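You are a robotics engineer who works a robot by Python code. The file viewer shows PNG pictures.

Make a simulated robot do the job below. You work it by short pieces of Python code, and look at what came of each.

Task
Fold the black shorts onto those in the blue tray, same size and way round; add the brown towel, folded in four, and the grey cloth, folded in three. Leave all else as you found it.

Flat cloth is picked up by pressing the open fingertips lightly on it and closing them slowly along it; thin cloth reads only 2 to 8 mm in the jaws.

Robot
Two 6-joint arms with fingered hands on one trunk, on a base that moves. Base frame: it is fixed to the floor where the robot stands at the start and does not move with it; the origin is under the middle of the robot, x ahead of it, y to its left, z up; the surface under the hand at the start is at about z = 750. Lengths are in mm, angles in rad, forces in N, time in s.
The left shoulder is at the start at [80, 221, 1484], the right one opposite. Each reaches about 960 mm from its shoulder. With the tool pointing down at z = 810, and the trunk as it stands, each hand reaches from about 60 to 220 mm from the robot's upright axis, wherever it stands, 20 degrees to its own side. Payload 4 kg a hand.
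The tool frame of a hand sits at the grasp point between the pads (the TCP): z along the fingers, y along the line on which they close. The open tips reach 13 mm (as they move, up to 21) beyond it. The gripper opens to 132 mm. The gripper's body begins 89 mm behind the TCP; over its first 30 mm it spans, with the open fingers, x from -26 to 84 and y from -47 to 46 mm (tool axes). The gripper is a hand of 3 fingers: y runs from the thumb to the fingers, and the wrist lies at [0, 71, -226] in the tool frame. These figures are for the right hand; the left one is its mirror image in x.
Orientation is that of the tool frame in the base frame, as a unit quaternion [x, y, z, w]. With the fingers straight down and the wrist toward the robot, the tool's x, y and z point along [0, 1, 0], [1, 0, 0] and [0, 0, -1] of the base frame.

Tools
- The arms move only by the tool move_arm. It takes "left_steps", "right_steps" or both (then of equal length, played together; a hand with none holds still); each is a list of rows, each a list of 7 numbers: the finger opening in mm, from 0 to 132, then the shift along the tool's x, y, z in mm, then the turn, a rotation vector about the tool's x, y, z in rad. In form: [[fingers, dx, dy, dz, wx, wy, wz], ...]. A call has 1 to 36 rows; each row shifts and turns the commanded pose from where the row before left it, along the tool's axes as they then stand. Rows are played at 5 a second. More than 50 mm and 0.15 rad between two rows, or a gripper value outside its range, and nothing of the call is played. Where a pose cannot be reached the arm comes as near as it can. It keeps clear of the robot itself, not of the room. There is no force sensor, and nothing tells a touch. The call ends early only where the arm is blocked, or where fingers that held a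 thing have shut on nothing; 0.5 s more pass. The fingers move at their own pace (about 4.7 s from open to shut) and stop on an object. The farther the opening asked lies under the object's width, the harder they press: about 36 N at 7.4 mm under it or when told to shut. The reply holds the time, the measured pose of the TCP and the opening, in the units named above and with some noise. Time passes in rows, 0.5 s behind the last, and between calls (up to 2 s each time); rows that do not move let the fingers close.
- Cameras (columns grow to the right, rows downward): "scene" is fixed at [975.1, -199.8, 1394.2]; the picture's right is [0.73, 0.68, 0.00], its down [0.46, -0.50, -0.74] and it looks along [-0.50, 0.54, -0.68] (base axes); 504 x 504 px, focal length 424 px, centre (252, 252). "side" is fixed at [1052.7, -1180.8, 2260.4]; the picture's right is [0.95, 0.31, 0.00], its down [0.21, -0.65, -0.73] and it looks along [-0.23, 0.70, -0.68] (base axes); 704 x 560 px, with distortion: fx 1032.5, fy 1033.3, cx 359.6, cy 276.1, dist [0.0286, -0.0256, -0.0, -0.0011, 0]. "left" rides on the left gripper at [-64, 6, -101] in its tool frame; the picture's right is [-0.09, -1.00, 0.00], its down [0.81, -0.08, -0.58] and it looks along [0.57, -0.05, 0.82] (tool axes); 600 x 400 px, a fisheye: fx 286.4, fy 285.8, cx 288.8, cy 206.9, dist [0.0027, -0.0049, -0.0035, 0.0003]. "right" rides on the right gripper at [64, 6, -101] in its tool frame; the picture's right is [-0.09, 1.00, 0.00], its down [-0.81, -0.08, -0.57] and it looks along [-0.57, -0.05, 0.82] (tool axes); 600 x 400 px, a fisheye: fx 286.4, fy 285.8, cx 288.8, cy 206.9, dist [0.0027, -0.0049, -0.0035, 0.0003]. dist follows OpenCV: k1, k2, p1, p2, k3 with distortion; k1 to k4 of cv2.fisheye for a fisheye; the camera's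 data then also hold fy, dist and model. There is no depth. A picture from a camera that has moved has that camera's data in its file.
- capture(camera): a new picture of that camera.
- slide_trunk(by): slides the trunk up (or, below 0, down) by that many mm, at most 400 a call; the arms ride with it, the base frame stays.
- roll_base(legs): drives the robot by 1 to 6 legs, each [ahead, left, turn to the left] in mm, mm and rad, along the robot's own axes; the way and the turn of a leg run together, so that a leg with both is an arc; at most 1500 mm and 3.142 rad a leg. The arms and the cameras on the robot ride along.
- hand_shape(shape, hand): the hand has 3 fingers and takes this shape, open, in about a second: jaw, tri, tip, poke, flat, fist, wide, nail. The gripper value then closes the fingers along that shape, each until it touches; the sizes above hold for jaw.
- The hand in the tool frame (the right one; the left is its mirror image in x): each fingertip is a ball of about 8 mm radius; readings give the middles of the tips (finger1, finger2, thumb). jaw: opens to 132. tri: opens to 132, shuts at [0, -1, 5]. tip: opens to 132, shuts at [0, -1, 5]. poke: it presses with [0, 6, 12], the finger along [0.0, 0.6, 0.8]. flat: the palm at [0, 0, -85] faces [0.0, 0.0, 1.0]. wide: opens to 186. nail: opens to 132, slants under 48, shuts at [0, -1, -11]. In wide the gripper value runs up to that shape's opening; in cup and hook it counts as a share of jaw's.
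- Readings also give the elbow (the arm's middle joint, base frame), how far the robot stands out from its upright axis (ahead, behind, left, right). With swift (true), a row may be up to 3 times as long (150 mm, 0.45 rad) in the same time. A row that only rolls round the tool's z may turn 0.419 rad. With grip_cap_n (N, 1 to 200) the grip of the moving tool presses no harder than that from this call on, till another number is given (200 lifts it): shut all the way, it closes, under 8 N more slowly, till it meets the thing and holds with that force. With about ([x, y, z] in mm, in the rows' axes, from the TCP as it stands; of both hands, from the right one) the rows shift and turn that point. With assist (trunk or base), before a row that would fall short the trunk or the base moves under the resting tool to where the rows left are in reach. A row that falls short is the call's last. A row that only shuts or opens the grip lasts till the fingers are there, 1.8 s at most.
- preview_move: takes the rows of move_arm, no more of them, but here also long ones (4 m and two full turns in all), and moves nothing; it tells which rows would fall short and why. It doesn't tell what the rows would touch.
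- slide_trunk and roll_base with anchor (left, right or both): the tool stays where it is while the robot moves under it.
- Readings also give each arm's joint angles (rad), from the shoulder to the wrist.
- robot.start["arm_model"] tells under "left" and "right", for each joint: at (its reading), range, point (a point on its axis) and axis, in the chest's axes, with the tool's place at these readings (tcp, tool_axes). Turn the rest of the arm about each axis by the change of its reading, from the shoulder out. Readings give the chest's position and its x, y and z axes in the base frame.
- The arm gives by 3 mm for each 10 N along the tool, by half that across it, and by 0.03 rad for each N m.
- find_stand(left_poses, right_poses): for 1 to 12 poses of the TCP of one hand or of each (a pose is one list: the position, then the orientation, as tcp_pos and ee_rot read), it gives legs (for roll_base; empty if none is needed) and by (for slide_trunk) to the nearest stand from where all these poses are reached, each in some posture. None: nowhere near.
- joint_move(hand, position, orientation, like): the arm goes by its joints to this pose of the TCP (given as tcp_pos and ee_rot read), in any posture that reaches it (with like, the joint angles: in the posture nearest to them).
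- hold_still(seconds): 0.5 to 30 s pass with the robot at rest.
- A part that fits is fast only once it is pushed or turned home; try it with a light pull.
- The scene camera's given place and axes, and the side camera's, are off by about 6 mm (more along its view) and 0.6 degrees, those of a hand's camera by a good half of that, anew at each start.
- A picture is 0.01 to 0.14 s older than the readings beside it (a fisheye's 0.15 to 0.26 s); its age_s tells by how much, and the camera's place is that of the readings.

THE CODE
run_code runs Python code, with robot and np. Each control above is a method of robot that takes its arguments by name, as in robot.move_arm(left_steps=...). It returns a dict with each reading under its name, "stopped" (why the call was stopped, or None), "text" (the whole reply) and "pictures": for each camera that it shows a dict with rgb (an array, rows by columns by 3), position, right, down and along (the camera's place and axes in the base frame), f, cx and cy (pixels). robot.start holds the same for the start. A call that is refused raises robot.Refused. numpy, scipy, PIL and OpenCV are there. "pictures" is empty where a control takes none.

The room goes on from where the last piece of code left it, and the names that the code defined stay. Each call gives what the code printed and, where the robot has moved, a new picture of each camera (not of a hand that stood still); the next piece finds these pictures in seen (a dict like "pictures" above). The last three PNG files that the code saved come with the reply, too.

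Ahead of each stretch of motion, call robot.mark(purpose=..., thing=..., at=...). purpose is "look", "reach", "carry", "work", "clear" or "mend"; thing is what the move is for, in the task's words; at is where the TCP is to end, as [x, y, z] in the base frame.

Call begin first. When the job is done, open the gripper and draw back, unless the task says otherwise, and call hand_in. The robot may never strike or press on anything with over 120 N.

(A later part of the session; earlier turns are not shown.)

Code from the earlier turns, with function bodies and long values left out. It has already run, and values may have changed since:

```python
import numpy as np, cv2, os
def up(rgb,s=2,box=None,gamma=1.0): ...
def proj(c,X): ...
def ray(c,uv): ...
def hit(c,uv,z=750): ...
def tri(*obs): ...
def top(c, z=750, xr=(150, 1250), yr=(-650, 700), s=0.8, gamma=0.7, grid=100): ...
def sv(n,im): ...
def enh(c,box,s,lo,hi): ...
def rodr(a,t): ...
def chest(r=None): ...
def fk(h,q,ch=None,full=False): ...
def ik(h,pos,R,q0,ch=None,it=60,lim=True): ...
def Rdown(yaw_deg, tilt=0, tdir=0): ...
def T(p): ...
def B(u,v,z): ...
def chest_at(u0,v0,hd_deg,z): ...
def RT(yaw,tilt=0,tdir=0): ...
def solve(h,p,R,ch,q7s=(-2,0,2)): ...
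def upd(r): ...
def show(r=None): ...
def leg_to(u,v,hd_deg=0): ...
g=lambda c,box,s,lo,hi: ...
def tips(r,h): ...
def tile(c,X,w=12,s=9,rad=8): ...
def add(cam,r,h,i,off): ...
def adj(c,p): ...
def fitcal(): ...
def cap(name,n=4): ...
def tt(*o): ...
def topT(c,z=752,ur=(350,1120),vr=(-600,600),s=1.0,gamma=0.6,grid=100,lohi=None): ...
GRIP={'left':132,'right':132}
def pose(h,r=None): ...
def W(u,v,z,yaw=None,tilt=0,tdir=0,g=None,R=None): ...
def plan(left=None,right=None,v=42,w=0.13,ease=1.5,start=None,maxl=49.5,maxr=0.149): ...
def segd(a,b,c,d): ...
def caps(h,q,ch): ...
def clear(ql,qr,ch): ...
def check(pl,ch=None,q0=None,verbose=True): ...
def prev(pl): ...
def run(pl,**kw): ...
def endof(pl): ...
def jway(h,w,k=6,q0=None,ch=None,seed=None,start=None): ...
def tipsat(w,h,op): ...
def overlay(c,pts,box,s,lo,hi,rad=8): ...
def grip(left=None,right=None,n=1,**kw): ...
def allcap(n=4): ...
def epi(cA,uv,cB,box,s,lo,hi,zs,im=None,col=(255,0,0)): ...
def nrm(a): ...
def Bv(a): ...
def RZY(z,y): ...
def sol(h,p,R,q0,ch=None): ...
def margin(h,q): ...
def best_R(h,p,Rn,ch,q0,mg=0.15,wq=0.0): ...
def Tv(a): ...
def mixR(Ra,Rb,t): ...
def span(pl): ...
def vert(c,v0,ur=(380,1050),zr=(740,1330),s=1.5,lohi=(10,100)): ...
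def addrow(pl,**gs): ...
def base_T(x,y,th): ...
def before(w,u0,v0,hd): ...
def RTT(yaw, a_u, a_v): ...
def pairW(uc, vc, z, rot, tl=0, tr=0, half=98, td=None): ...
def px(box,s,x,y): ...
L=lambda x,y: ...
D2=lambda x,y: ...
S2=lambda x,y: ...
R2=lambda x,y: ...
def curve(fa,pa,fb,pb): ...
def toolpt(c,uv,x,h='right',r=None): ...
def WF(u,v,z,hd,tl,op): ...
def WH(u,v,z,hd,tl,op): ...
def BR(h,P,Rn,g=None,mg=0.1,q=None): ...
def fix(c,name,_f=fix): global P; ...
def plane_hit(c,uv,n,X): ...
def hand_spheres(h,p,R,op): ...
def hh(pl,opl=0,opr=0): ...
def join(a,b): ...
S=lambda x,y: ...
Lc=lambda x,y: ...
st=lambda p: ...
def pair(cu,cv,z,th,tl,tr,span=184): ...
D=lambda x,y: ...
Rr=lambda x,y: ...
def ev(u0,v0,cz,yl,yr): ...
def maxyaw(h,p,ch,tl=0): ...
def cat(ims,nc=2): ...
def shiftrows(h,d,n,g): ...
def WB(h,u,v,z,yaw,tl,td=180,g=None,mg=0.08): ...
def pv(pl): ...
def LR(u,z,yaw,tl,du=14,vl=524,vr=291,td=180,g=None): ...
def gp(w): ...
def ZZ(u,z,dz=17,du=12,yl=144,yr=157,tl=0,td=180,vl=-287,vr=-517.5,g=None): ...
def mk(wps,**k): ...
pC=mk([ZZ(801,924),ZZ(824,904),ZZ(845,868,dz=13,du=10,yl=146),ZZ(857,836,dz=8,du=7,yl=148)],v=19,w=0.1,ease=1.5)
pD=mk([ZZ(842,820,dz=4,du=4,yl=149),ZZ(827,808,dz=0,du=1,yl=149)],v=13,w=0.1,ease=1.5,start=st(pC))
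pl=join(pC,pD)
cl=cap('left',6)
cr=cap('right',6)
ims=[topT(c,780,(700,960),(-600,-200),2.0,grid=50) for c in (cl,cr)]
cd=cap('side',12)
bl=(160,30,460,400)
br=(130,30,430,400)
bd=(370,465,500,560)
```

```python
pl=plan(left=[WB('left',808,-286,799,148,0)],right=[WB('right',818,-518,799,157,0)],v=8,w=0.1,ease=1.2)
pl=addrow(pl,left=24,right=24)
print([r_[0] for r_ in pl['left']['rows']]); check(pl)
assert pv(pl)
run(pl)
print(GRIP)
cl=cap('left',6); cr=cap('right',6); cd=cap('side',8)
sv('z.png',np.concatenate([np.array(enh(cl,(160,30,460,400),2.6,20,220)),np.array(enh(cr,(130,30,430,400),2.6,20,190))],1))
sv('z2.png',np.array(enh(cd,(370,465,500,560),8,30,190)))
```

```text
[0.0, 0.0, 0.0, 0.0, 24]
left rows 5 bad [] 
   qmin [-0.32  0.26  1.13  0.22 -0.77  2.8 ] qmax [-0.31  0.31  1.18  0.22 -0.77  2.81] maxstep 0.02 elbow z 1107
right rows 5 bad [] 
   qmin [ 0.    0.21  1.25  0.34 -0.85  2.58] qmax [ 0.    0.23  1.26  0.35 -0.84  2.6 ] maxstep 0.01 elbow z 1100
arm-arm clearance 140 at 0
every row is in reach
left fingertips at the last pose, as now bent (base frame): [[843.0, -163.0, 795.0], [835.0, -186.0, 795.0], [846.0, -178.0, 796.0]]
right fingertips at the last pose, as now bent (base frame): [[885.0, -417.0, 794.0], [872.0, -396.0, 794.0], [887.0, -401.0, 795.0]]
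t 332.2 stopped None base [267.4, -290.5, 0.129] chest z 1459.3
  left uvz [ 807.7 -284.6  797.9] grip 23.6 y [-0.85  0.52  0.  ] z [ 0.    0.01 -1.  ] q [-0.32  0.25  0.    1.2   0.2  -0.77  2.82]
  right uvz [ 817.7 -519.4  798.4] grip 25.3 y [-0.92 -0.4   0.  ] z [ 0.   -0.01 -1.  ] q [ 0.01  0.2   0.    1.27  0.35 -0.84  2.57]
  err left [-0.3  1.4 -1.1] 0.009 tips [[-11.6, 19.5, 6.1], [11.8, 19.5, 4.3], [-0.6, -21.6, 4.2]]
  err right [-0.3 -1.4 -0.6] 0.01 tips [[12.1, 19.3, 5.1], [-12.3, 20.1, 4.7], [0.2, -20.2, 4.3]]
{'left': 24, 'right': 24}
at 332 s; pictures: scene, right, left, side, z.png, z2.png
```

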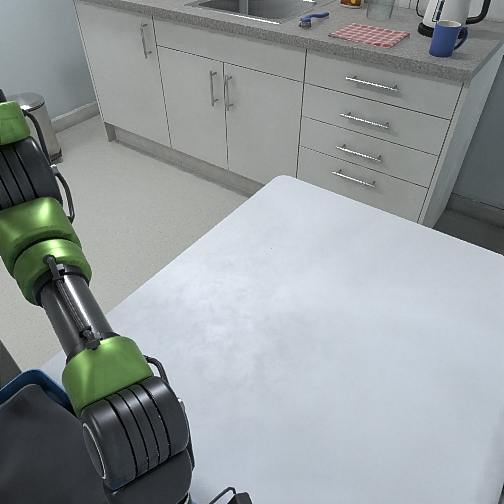

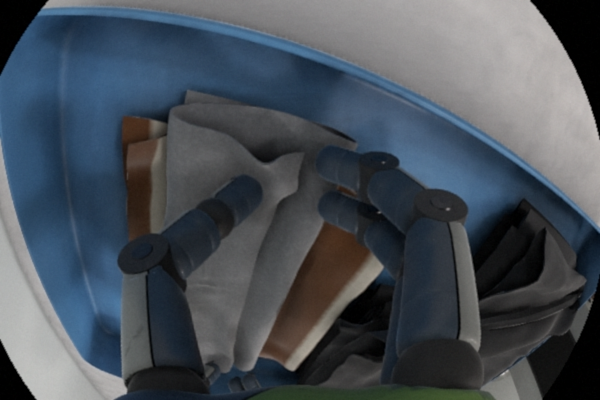

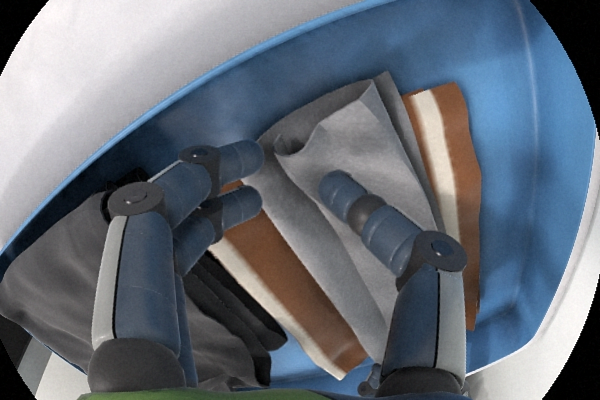

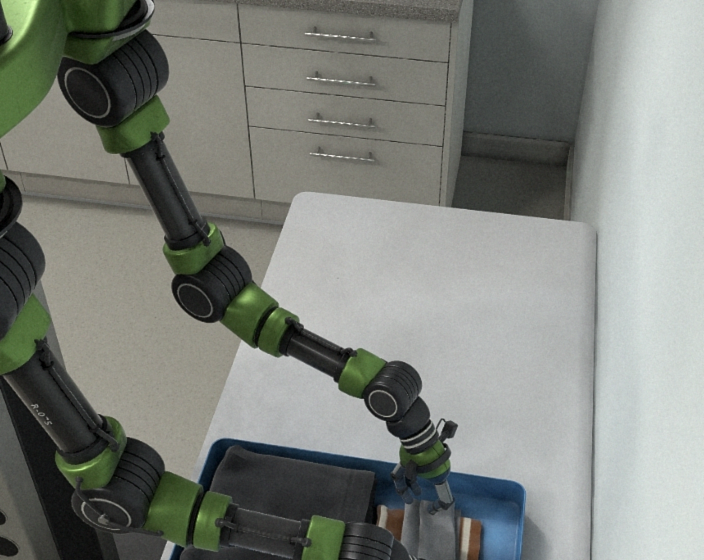

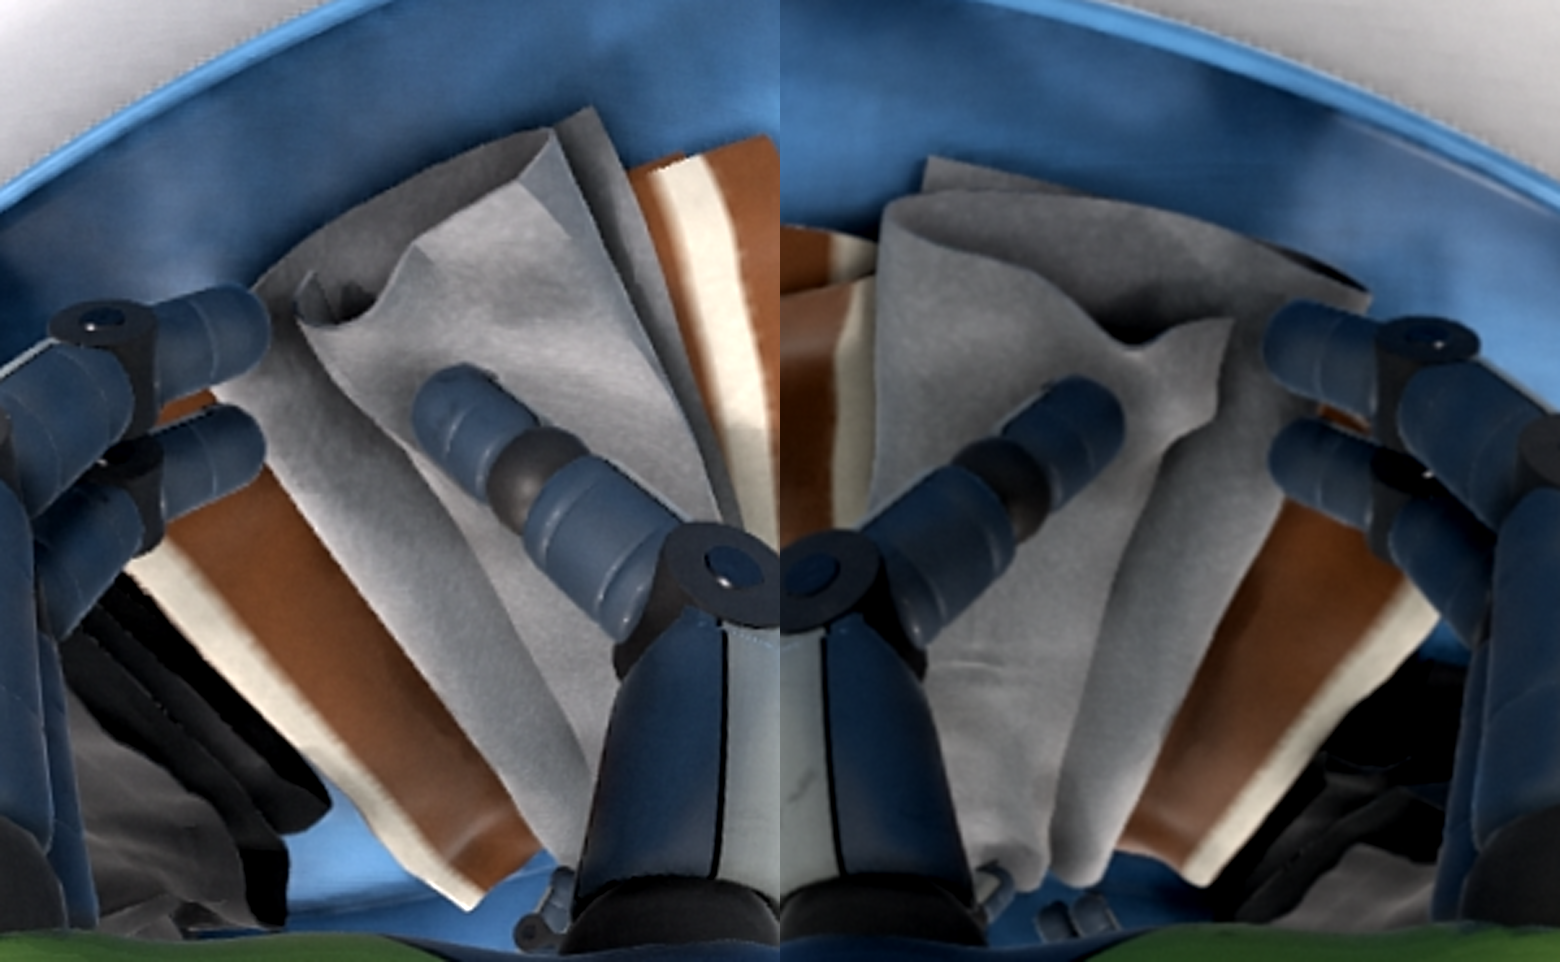

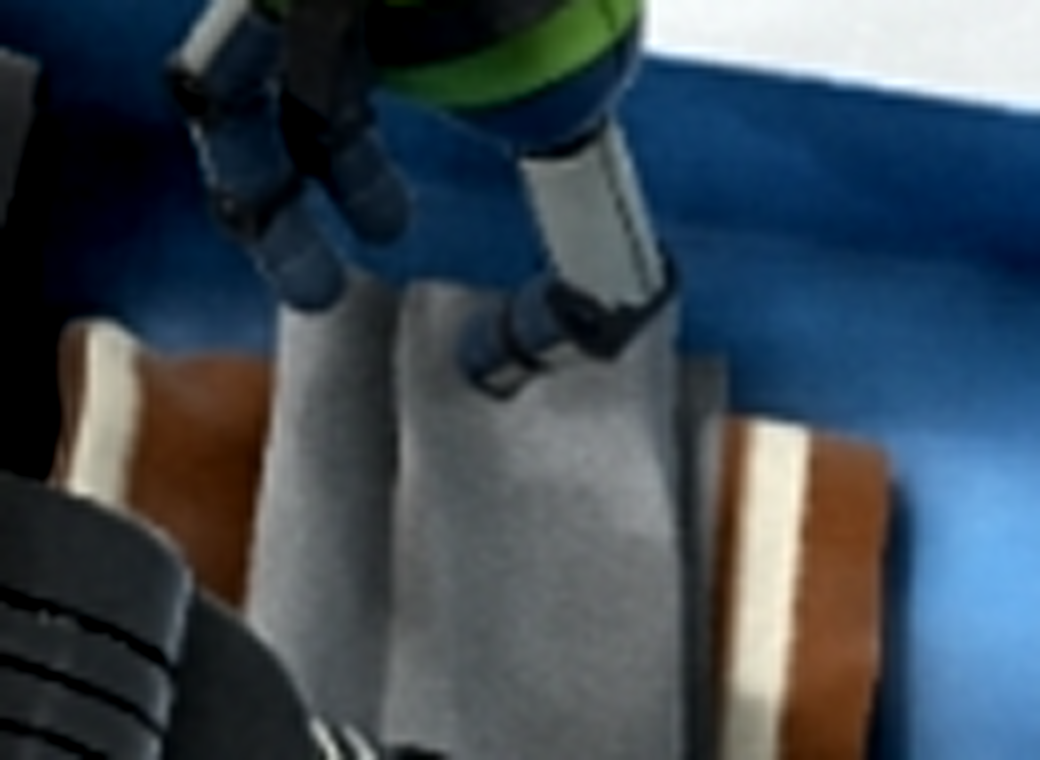

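```python
cl=cap('left',6); cr=cap('right',6); cd=cap('side',10)
ims=[topT(c,776,(740,920),(-570,-230),3.0,grid=20,gamma=1.0,lohi=(40,170)) for c in (cl,cr,cd)]
sv('top.png',cat(ims,1))
```

```text
at 332 s; pictures: top.png
```

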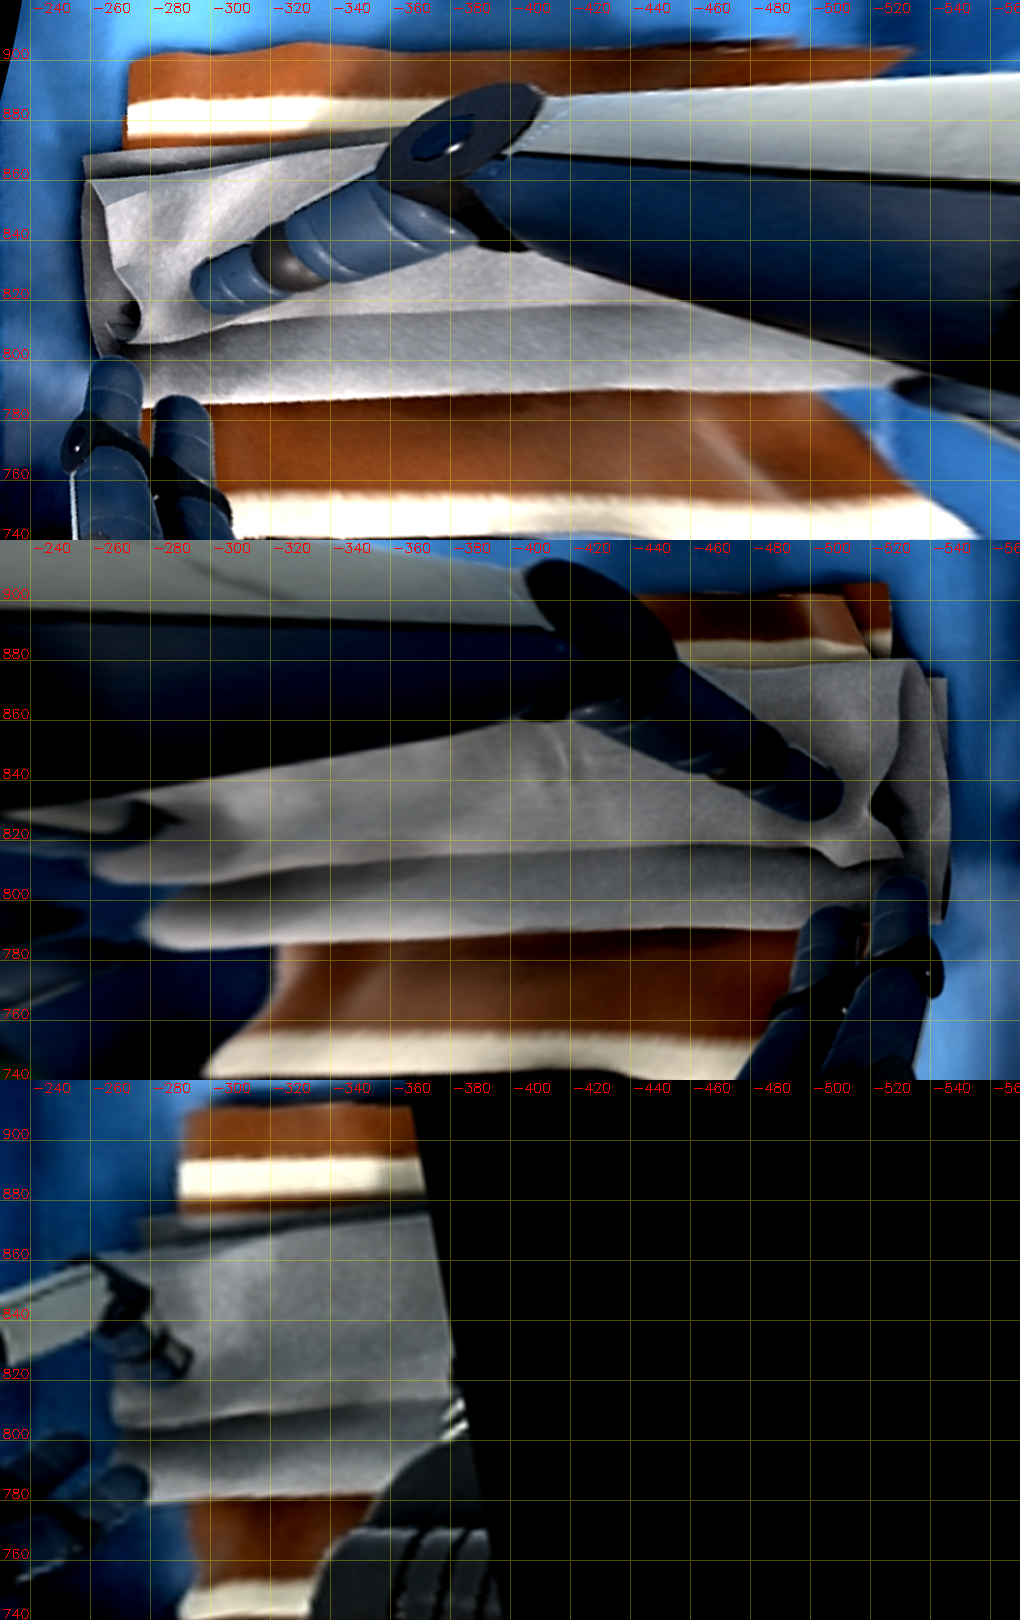

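```python
cl=cap('left',10); cr=cap('right',10); cd=cap('side',16)
sv('z.png',np.concatenate([np.array(enh(cl,(250,60,400,220),5.2,40,170)),np.array(enh(cr,(160,80,360,240),5.2,30,140))[:,:780]],1))
sv('z2.png',np.array(enh(cd,(395,485,475,545),14,50,170)))
sv('z3.png',np.concatenate([np.array(enh(cl,(320,310,410,400),8,40,190)),np.array(enh(cr,(185,310,275,400),8,30,150))],1))
```

```text
at 332 s; pictures: z.png, z2.png, z3.png
```

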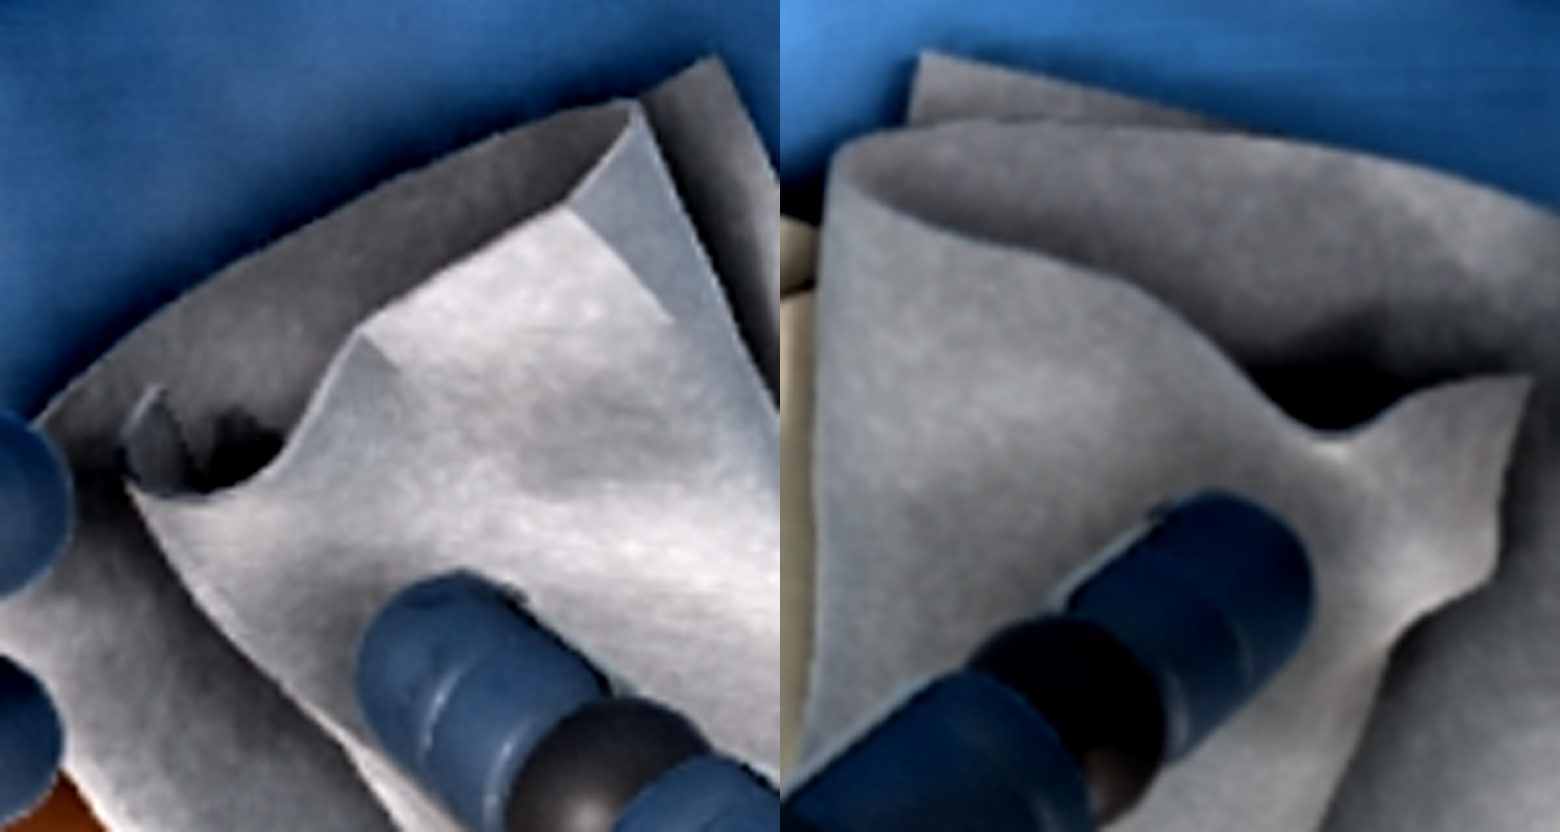

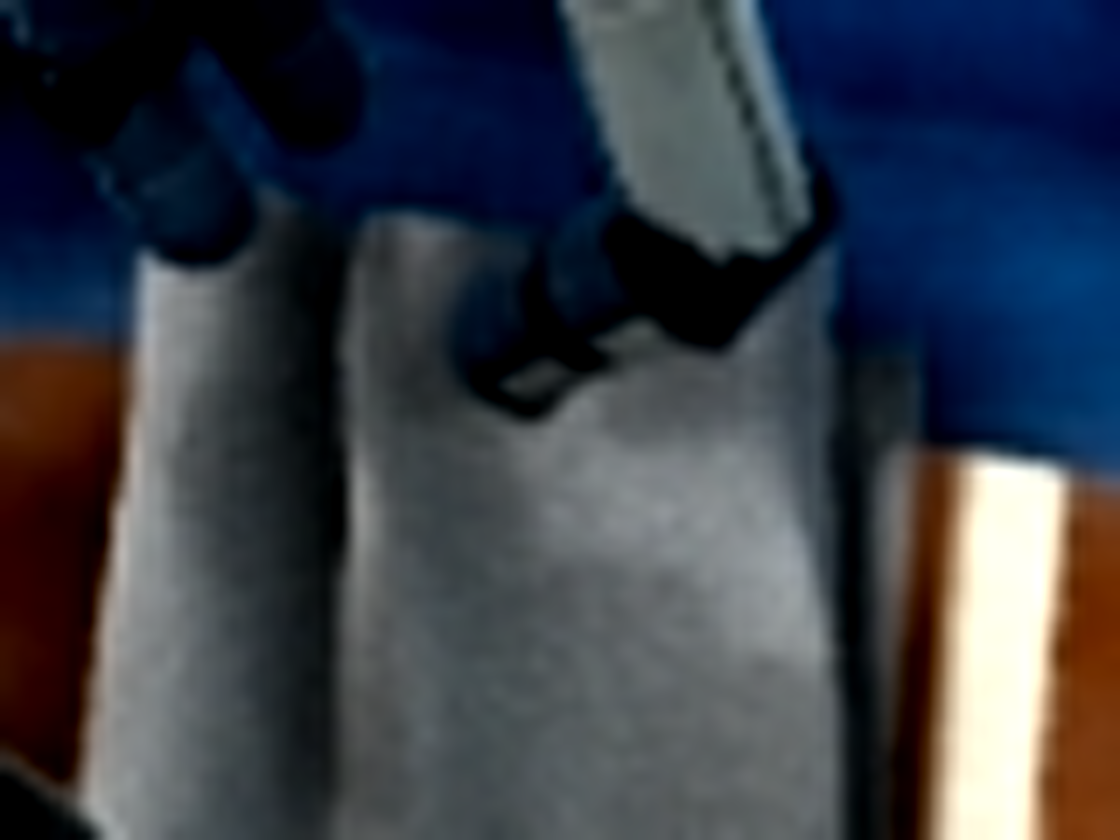

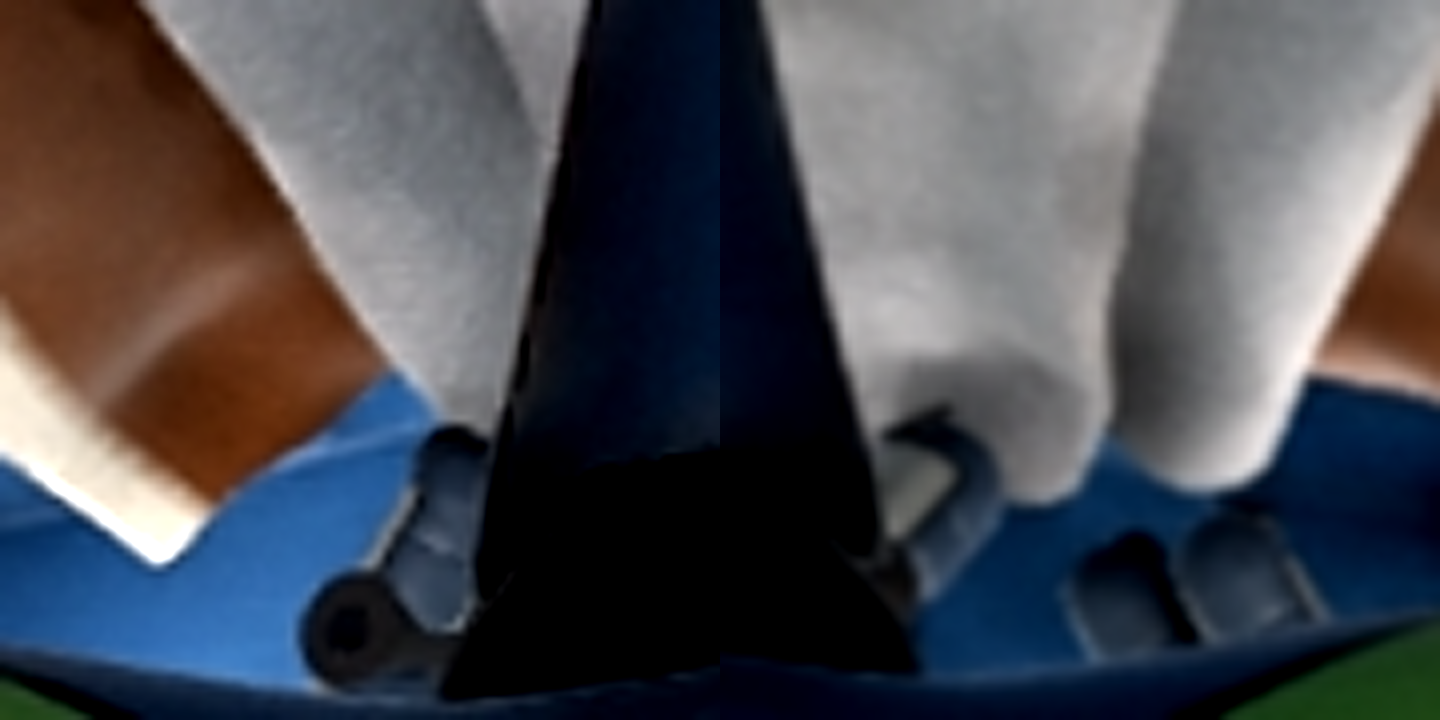

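```python
robot.mark(purpose='clear',thing='grey cloth',at=[float(x) for x in B(690,-270,960)])
pl=plan(left=[WB('left',812,-286,806,148,0),WB('left',806,-286,828,148,0),WB('left',762,-286,868,146,0,g=30)],
        right=[WB('right',822,-518,806,157,0),WB('right',814,-518,828,157,0),WB('right',768,-518,868,157,0,g=30)],v=20,w=0.1,ease=1.5)
check(pl); assert pv(pl)
run(pl)
cl=cap('left',8); cr=cap('right',8); cd=cap('side',10)
ims=[topT(c,778,(740,920),(-570,-230),3.0,grid=20,gamma=1.0,lohi=(30,170)) for c in (cl,cr,cd)]
sv('top.png',cat(ims,1))
sv('z.png',np.concatenate([np.array(enh(cl,(260,20,500,300),3.2,30,190)),np.array(enh(cr,(90,30,330,310),3.2,20,160))],1))
```

```text
left rows 7 bad [] 
   qmin [-0.35  0.11  1.18  0.19 -1.01  2.8 ] qmax [-0.32  0.27  1.57  0.22 -0.76  2.85] maxstep 0.08 elbow z 1092
right rows 7 bad [] 
   qmin [ 0.    0.05  1.26  0.29 -1.07  2.57] qmax [ 0.    0.21  1.65  0.35 -0.84  2.67] maxstep 0.08 elbow z 1086
arm-arm clearance 142 at 2
every row is in reach
left fingertips at the last pose, as now bent (base frame): [[781.0, -162.0, 863.0], [770.0, -183.0, 864.0], [812.0, -191.0, 865.0]]
right fingertips at the last pose, as now bent (base frame): [[820.0, -431.0, 864.0], [808.0, -411.0, 864.0], [849.0, -400.0, 865.0]]
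t 334.2 stopped None base [267.4, -290.5, 0.129] chest z 1459.3
  left uvz [ 762.7 -285.8  868.6] grip 29.1 y [-0.83  0.56 -0.  ] z [ 0. -0. -1.] q [-0.35  0.11  0.    1.59  0.18 -1.01  2.86]
  right uvz [ 768.5 -518.2  868.5] grip 31.0 y [-0.92 -0.39  0.  ] z [-0.  0. -1.] q [ 0.01  0.04  0.    1.67  0.3  -1.07  2.67]
  err left [0.7 0.2 0.6] 0.004 tips [[-11.8, 22.6, 6.9], [11.4, 22.4, 4.8], [-0.1, -24.5, 3.8]]
  err right [ 0.5 -0.2  0.5] 0.002 tips [[11.7, 23.1, 5.1], [-11.6, 23.1, 5.6], [-0.5, -24.1, 4.2]]
at 334 s; pictures: scene, right, left, side, top.png, z.png
```

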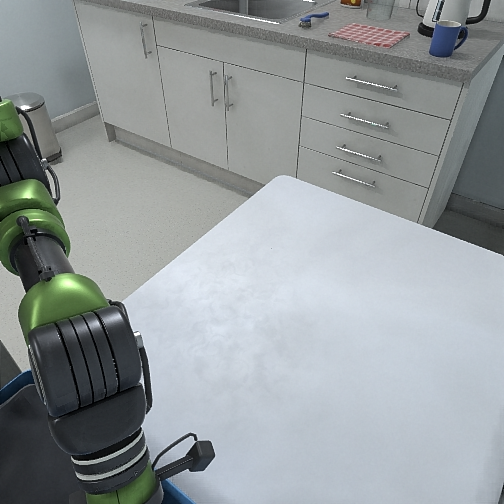

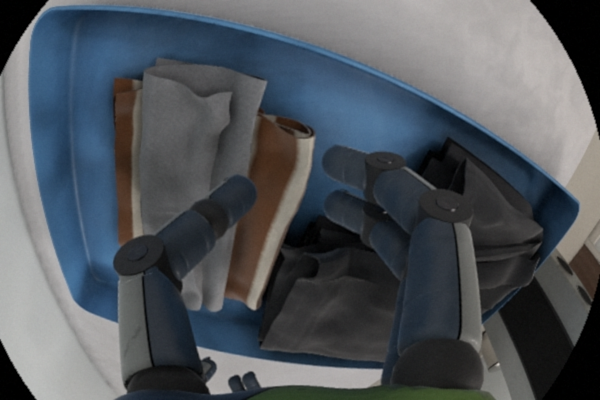

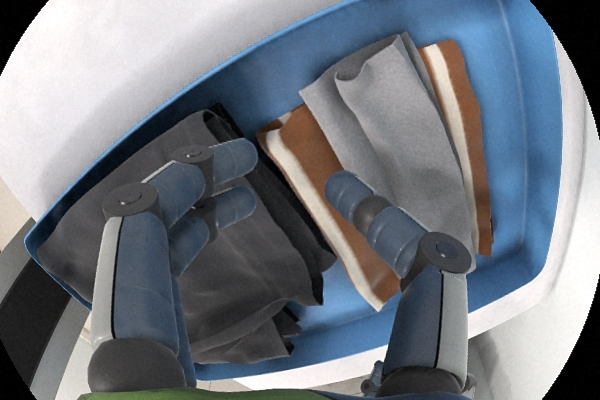

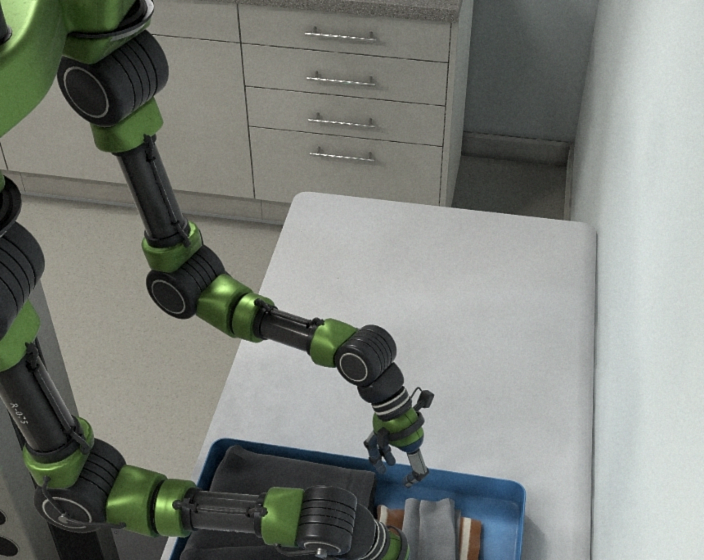

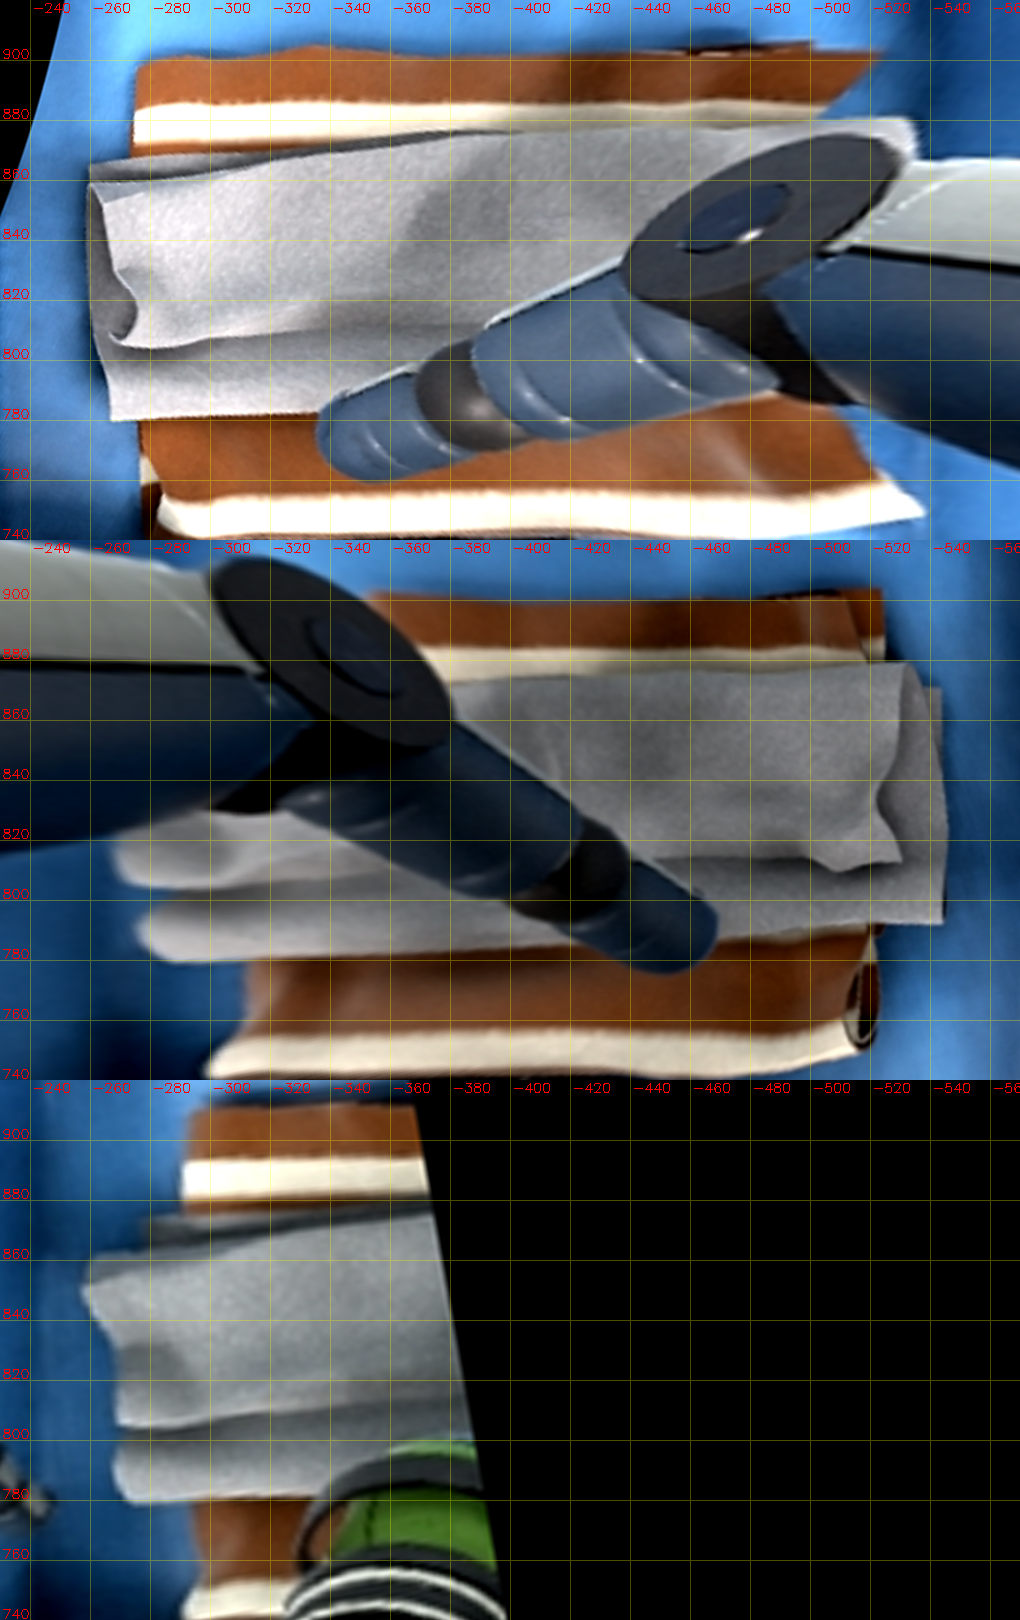

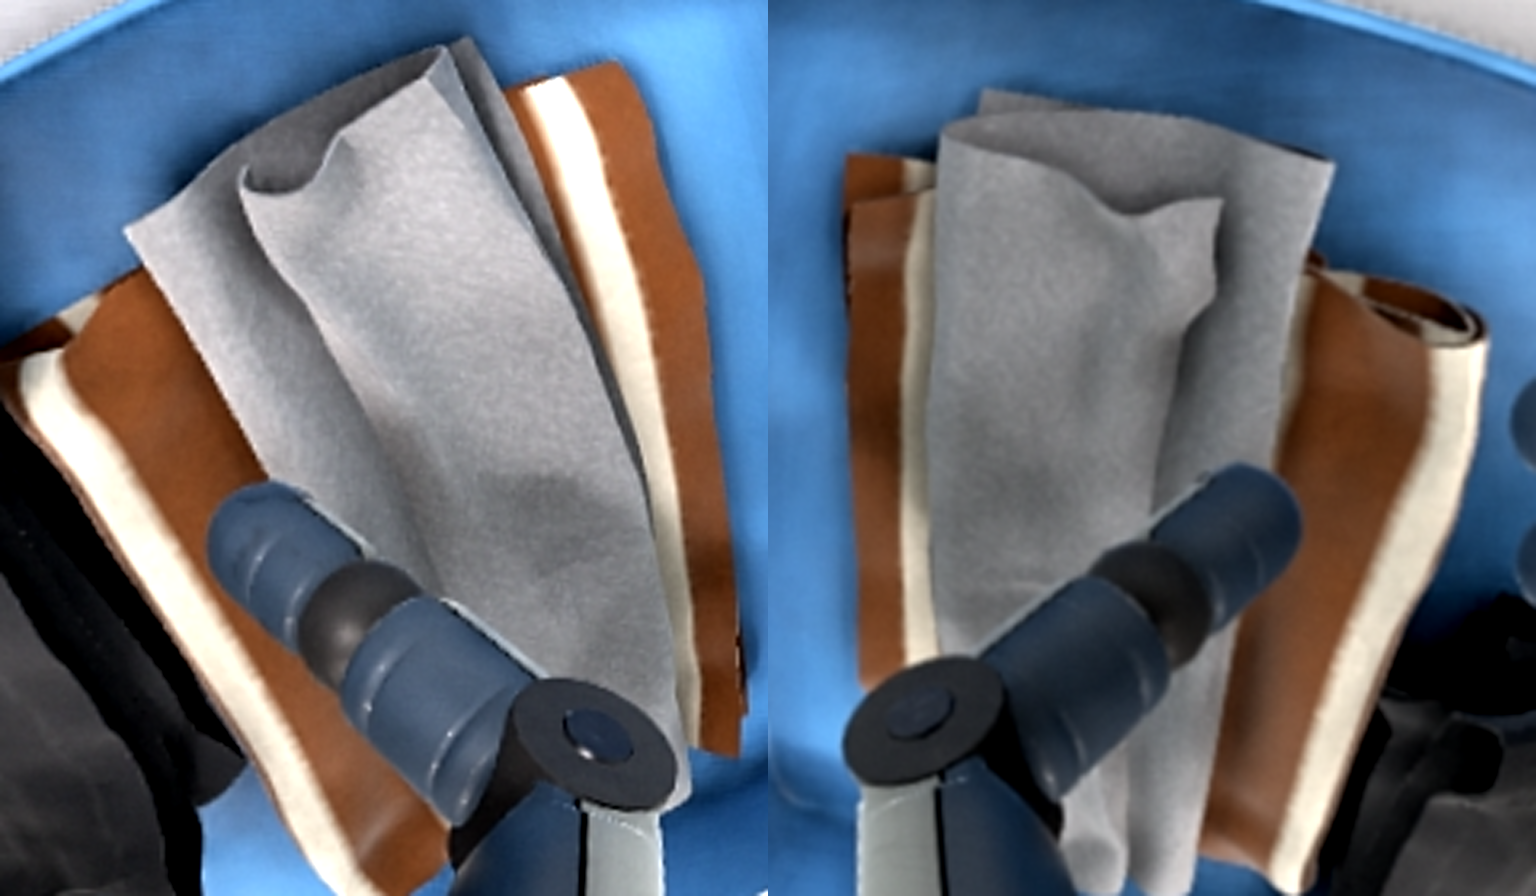

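```python
pl=plan(left=[WB('left',715,-265,925,144,0,g=50),WB('left',650,-235,1000,140,0,g=70)],
        right=[WB('right',718,-535,925,155,0,g=50),WB('right',650,-565,1000,150,0,g=70)],v=30,w=0.1,ease=1.5)
check(pl); assert pv(pl)
robot.mark(purpose='clear',thing='grey cloth',at=[float(x) for x in B(650,-235,1000)])
run(pl)
cl=cap('left',10); cr=cap('right',10); cd=cap('side',10); cs=cap('scene',6)
ims=[topT(c,785,(400,1000),(-620,-190),1.8,grid=50,gamma=0.6) for c in (cl,cr)]
sv('top.png',cat(ims))
sv('z.png',np.concatenate([np.array(enh(cl,(120,0,520,400),2,10,170)),np.array(enh(cr,(80,0,480,400),2,10,150))],1))
```

```text
left rows 8 bad [] 
   qmin [-0.34 -0.12  1.57  0.19 -1.45  2.8 ] qmax [-0.29  0.12  2.23  0.26 -1.01  2.85] maxstep 0.11 elbow z 1083
right rows 8 bad [] 
   qmin [ 0.01 -0.16  1.65  0.3  -1.55  2.54] qmax [ 0.19  0.05  2.27  0.44 -1.07  2.67] maxstep 0.11 elbow z 1082
arm-arm clearance 143 at 0
every row is in reach
left fingertips at the last pose, as now bent (base frame): [[662.0, -124.0, 994.0], [649.0, -144.0, 995.0], [696.0, -159.0, 996.0]]
right fingertips at the last pose, as now bent (base frame): [[709.0, -497.0, 995.0], [694.0, -478.0, 995.0], [739.0, -459.0, 996.0]]
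t 336.6 stopped None base [267.4, -290.5, 0.129] chest z 1459.3
  left uvz [ 650.  -235.   999.6] grip 69.8 y [-0.77  0.64  0.  ] z [-0.  0. -1.] q [-0.3  -0.13  0.    2.24  0.25 -1.46  2.8 ]
  right uvz [ 649.9 -565.  1000.1] grip 68.7 y [-0.87 -0.5  -0.  ] z [-0.  0. -1.] q [ 0.21 -0.16  0.    2.27  0.45 -1.55  2.53]
  err left [-0.  -0.  -0.4] 0.004 tips [[-12.8, 42.3, 5.8], [12.2, 43.5, 4.7], [0.1, -44.0, 4.1]]
  err right [-0.1  0.   0.1] 0.003 tips [[12.1, 43.1, 4.6], [-12.4, 42.3, 5.1], [0.0, -43.6, 4.2]]
at 337 s; pictures: scene, right, left, side, top.png, z.png
```

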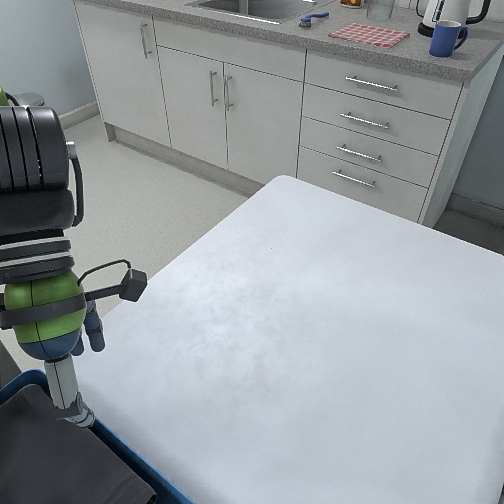

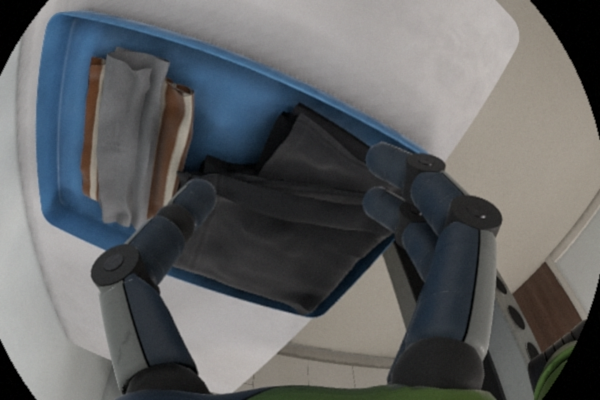

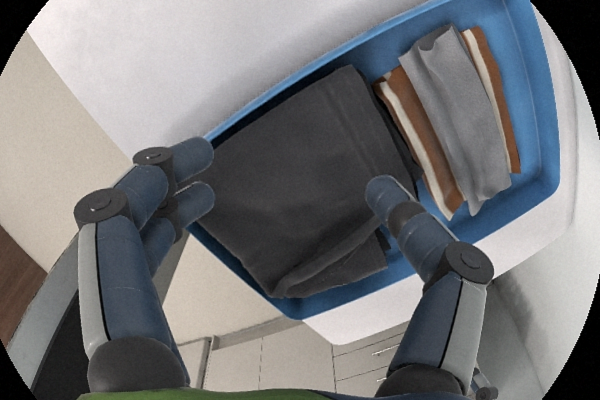

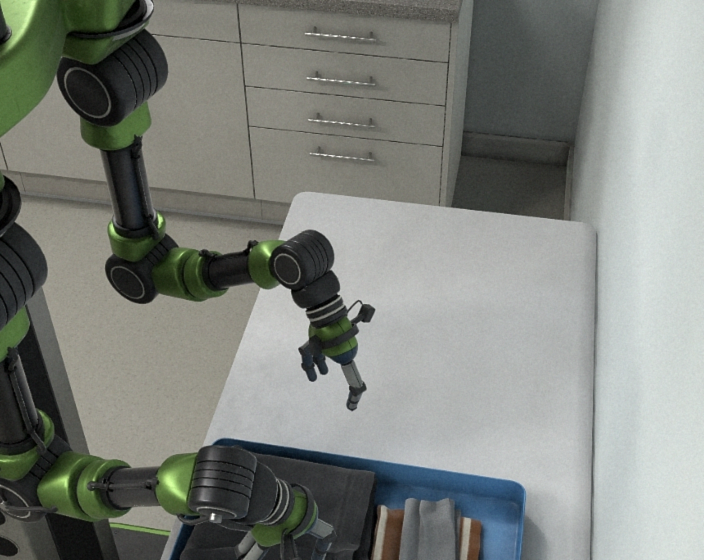

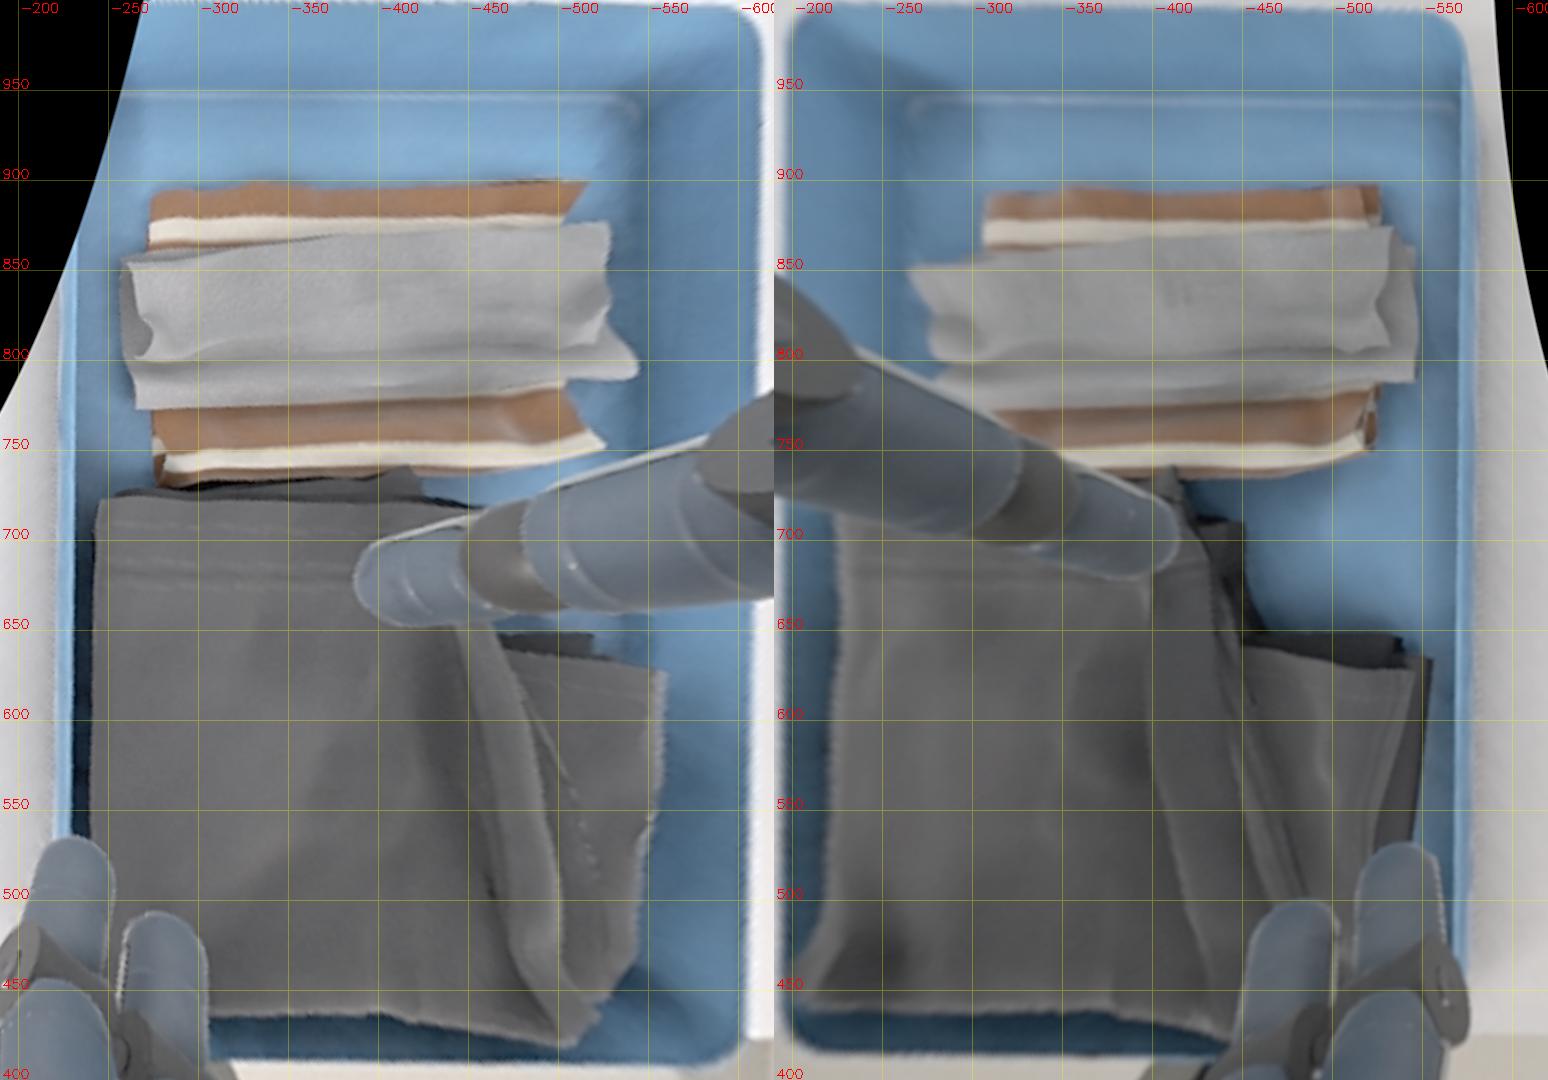

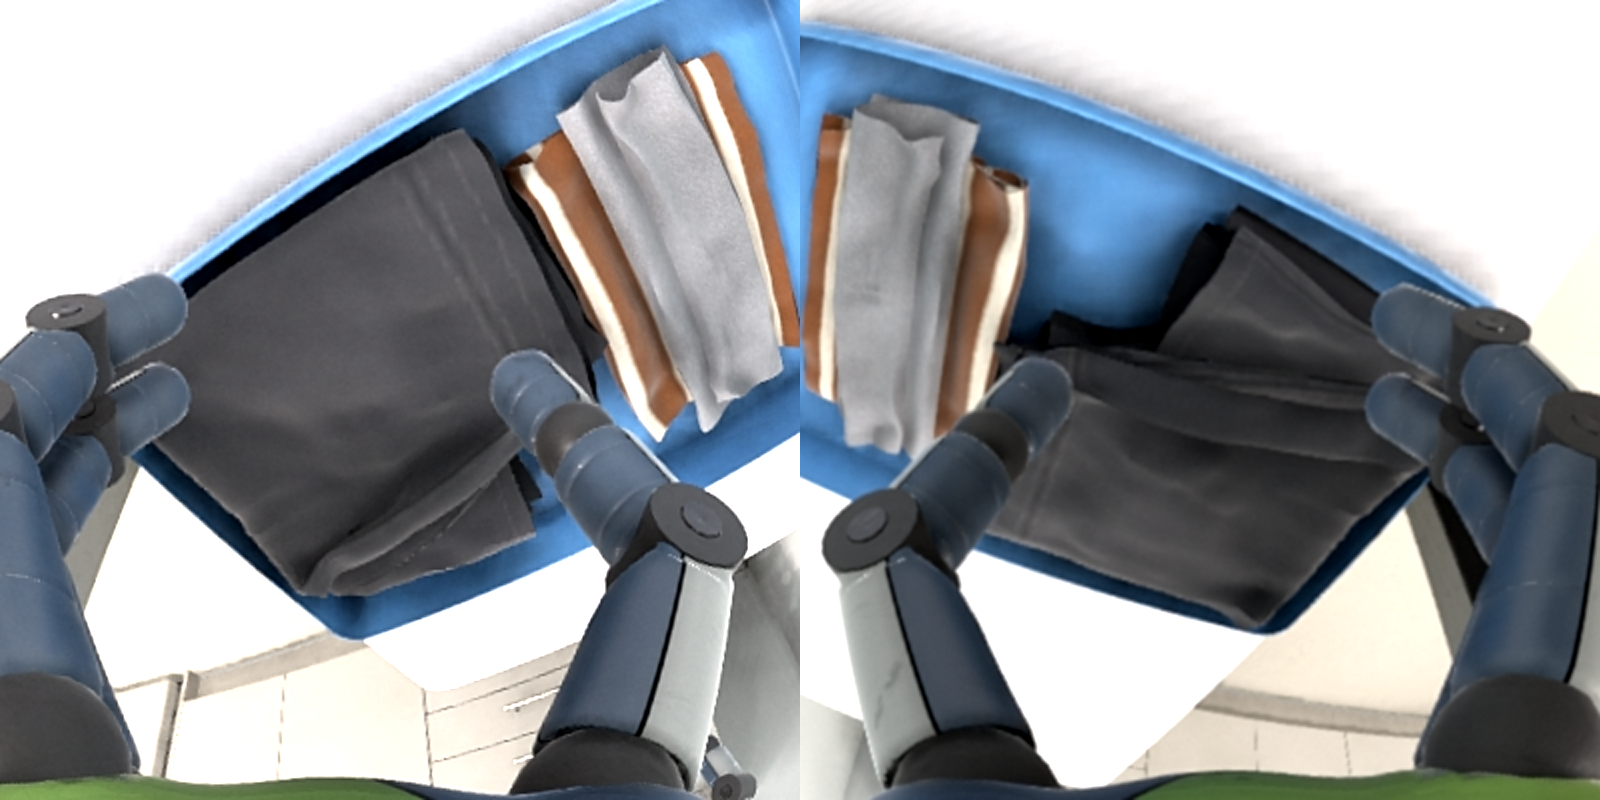

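Request:
hand_in()

```text
Handed in.
```

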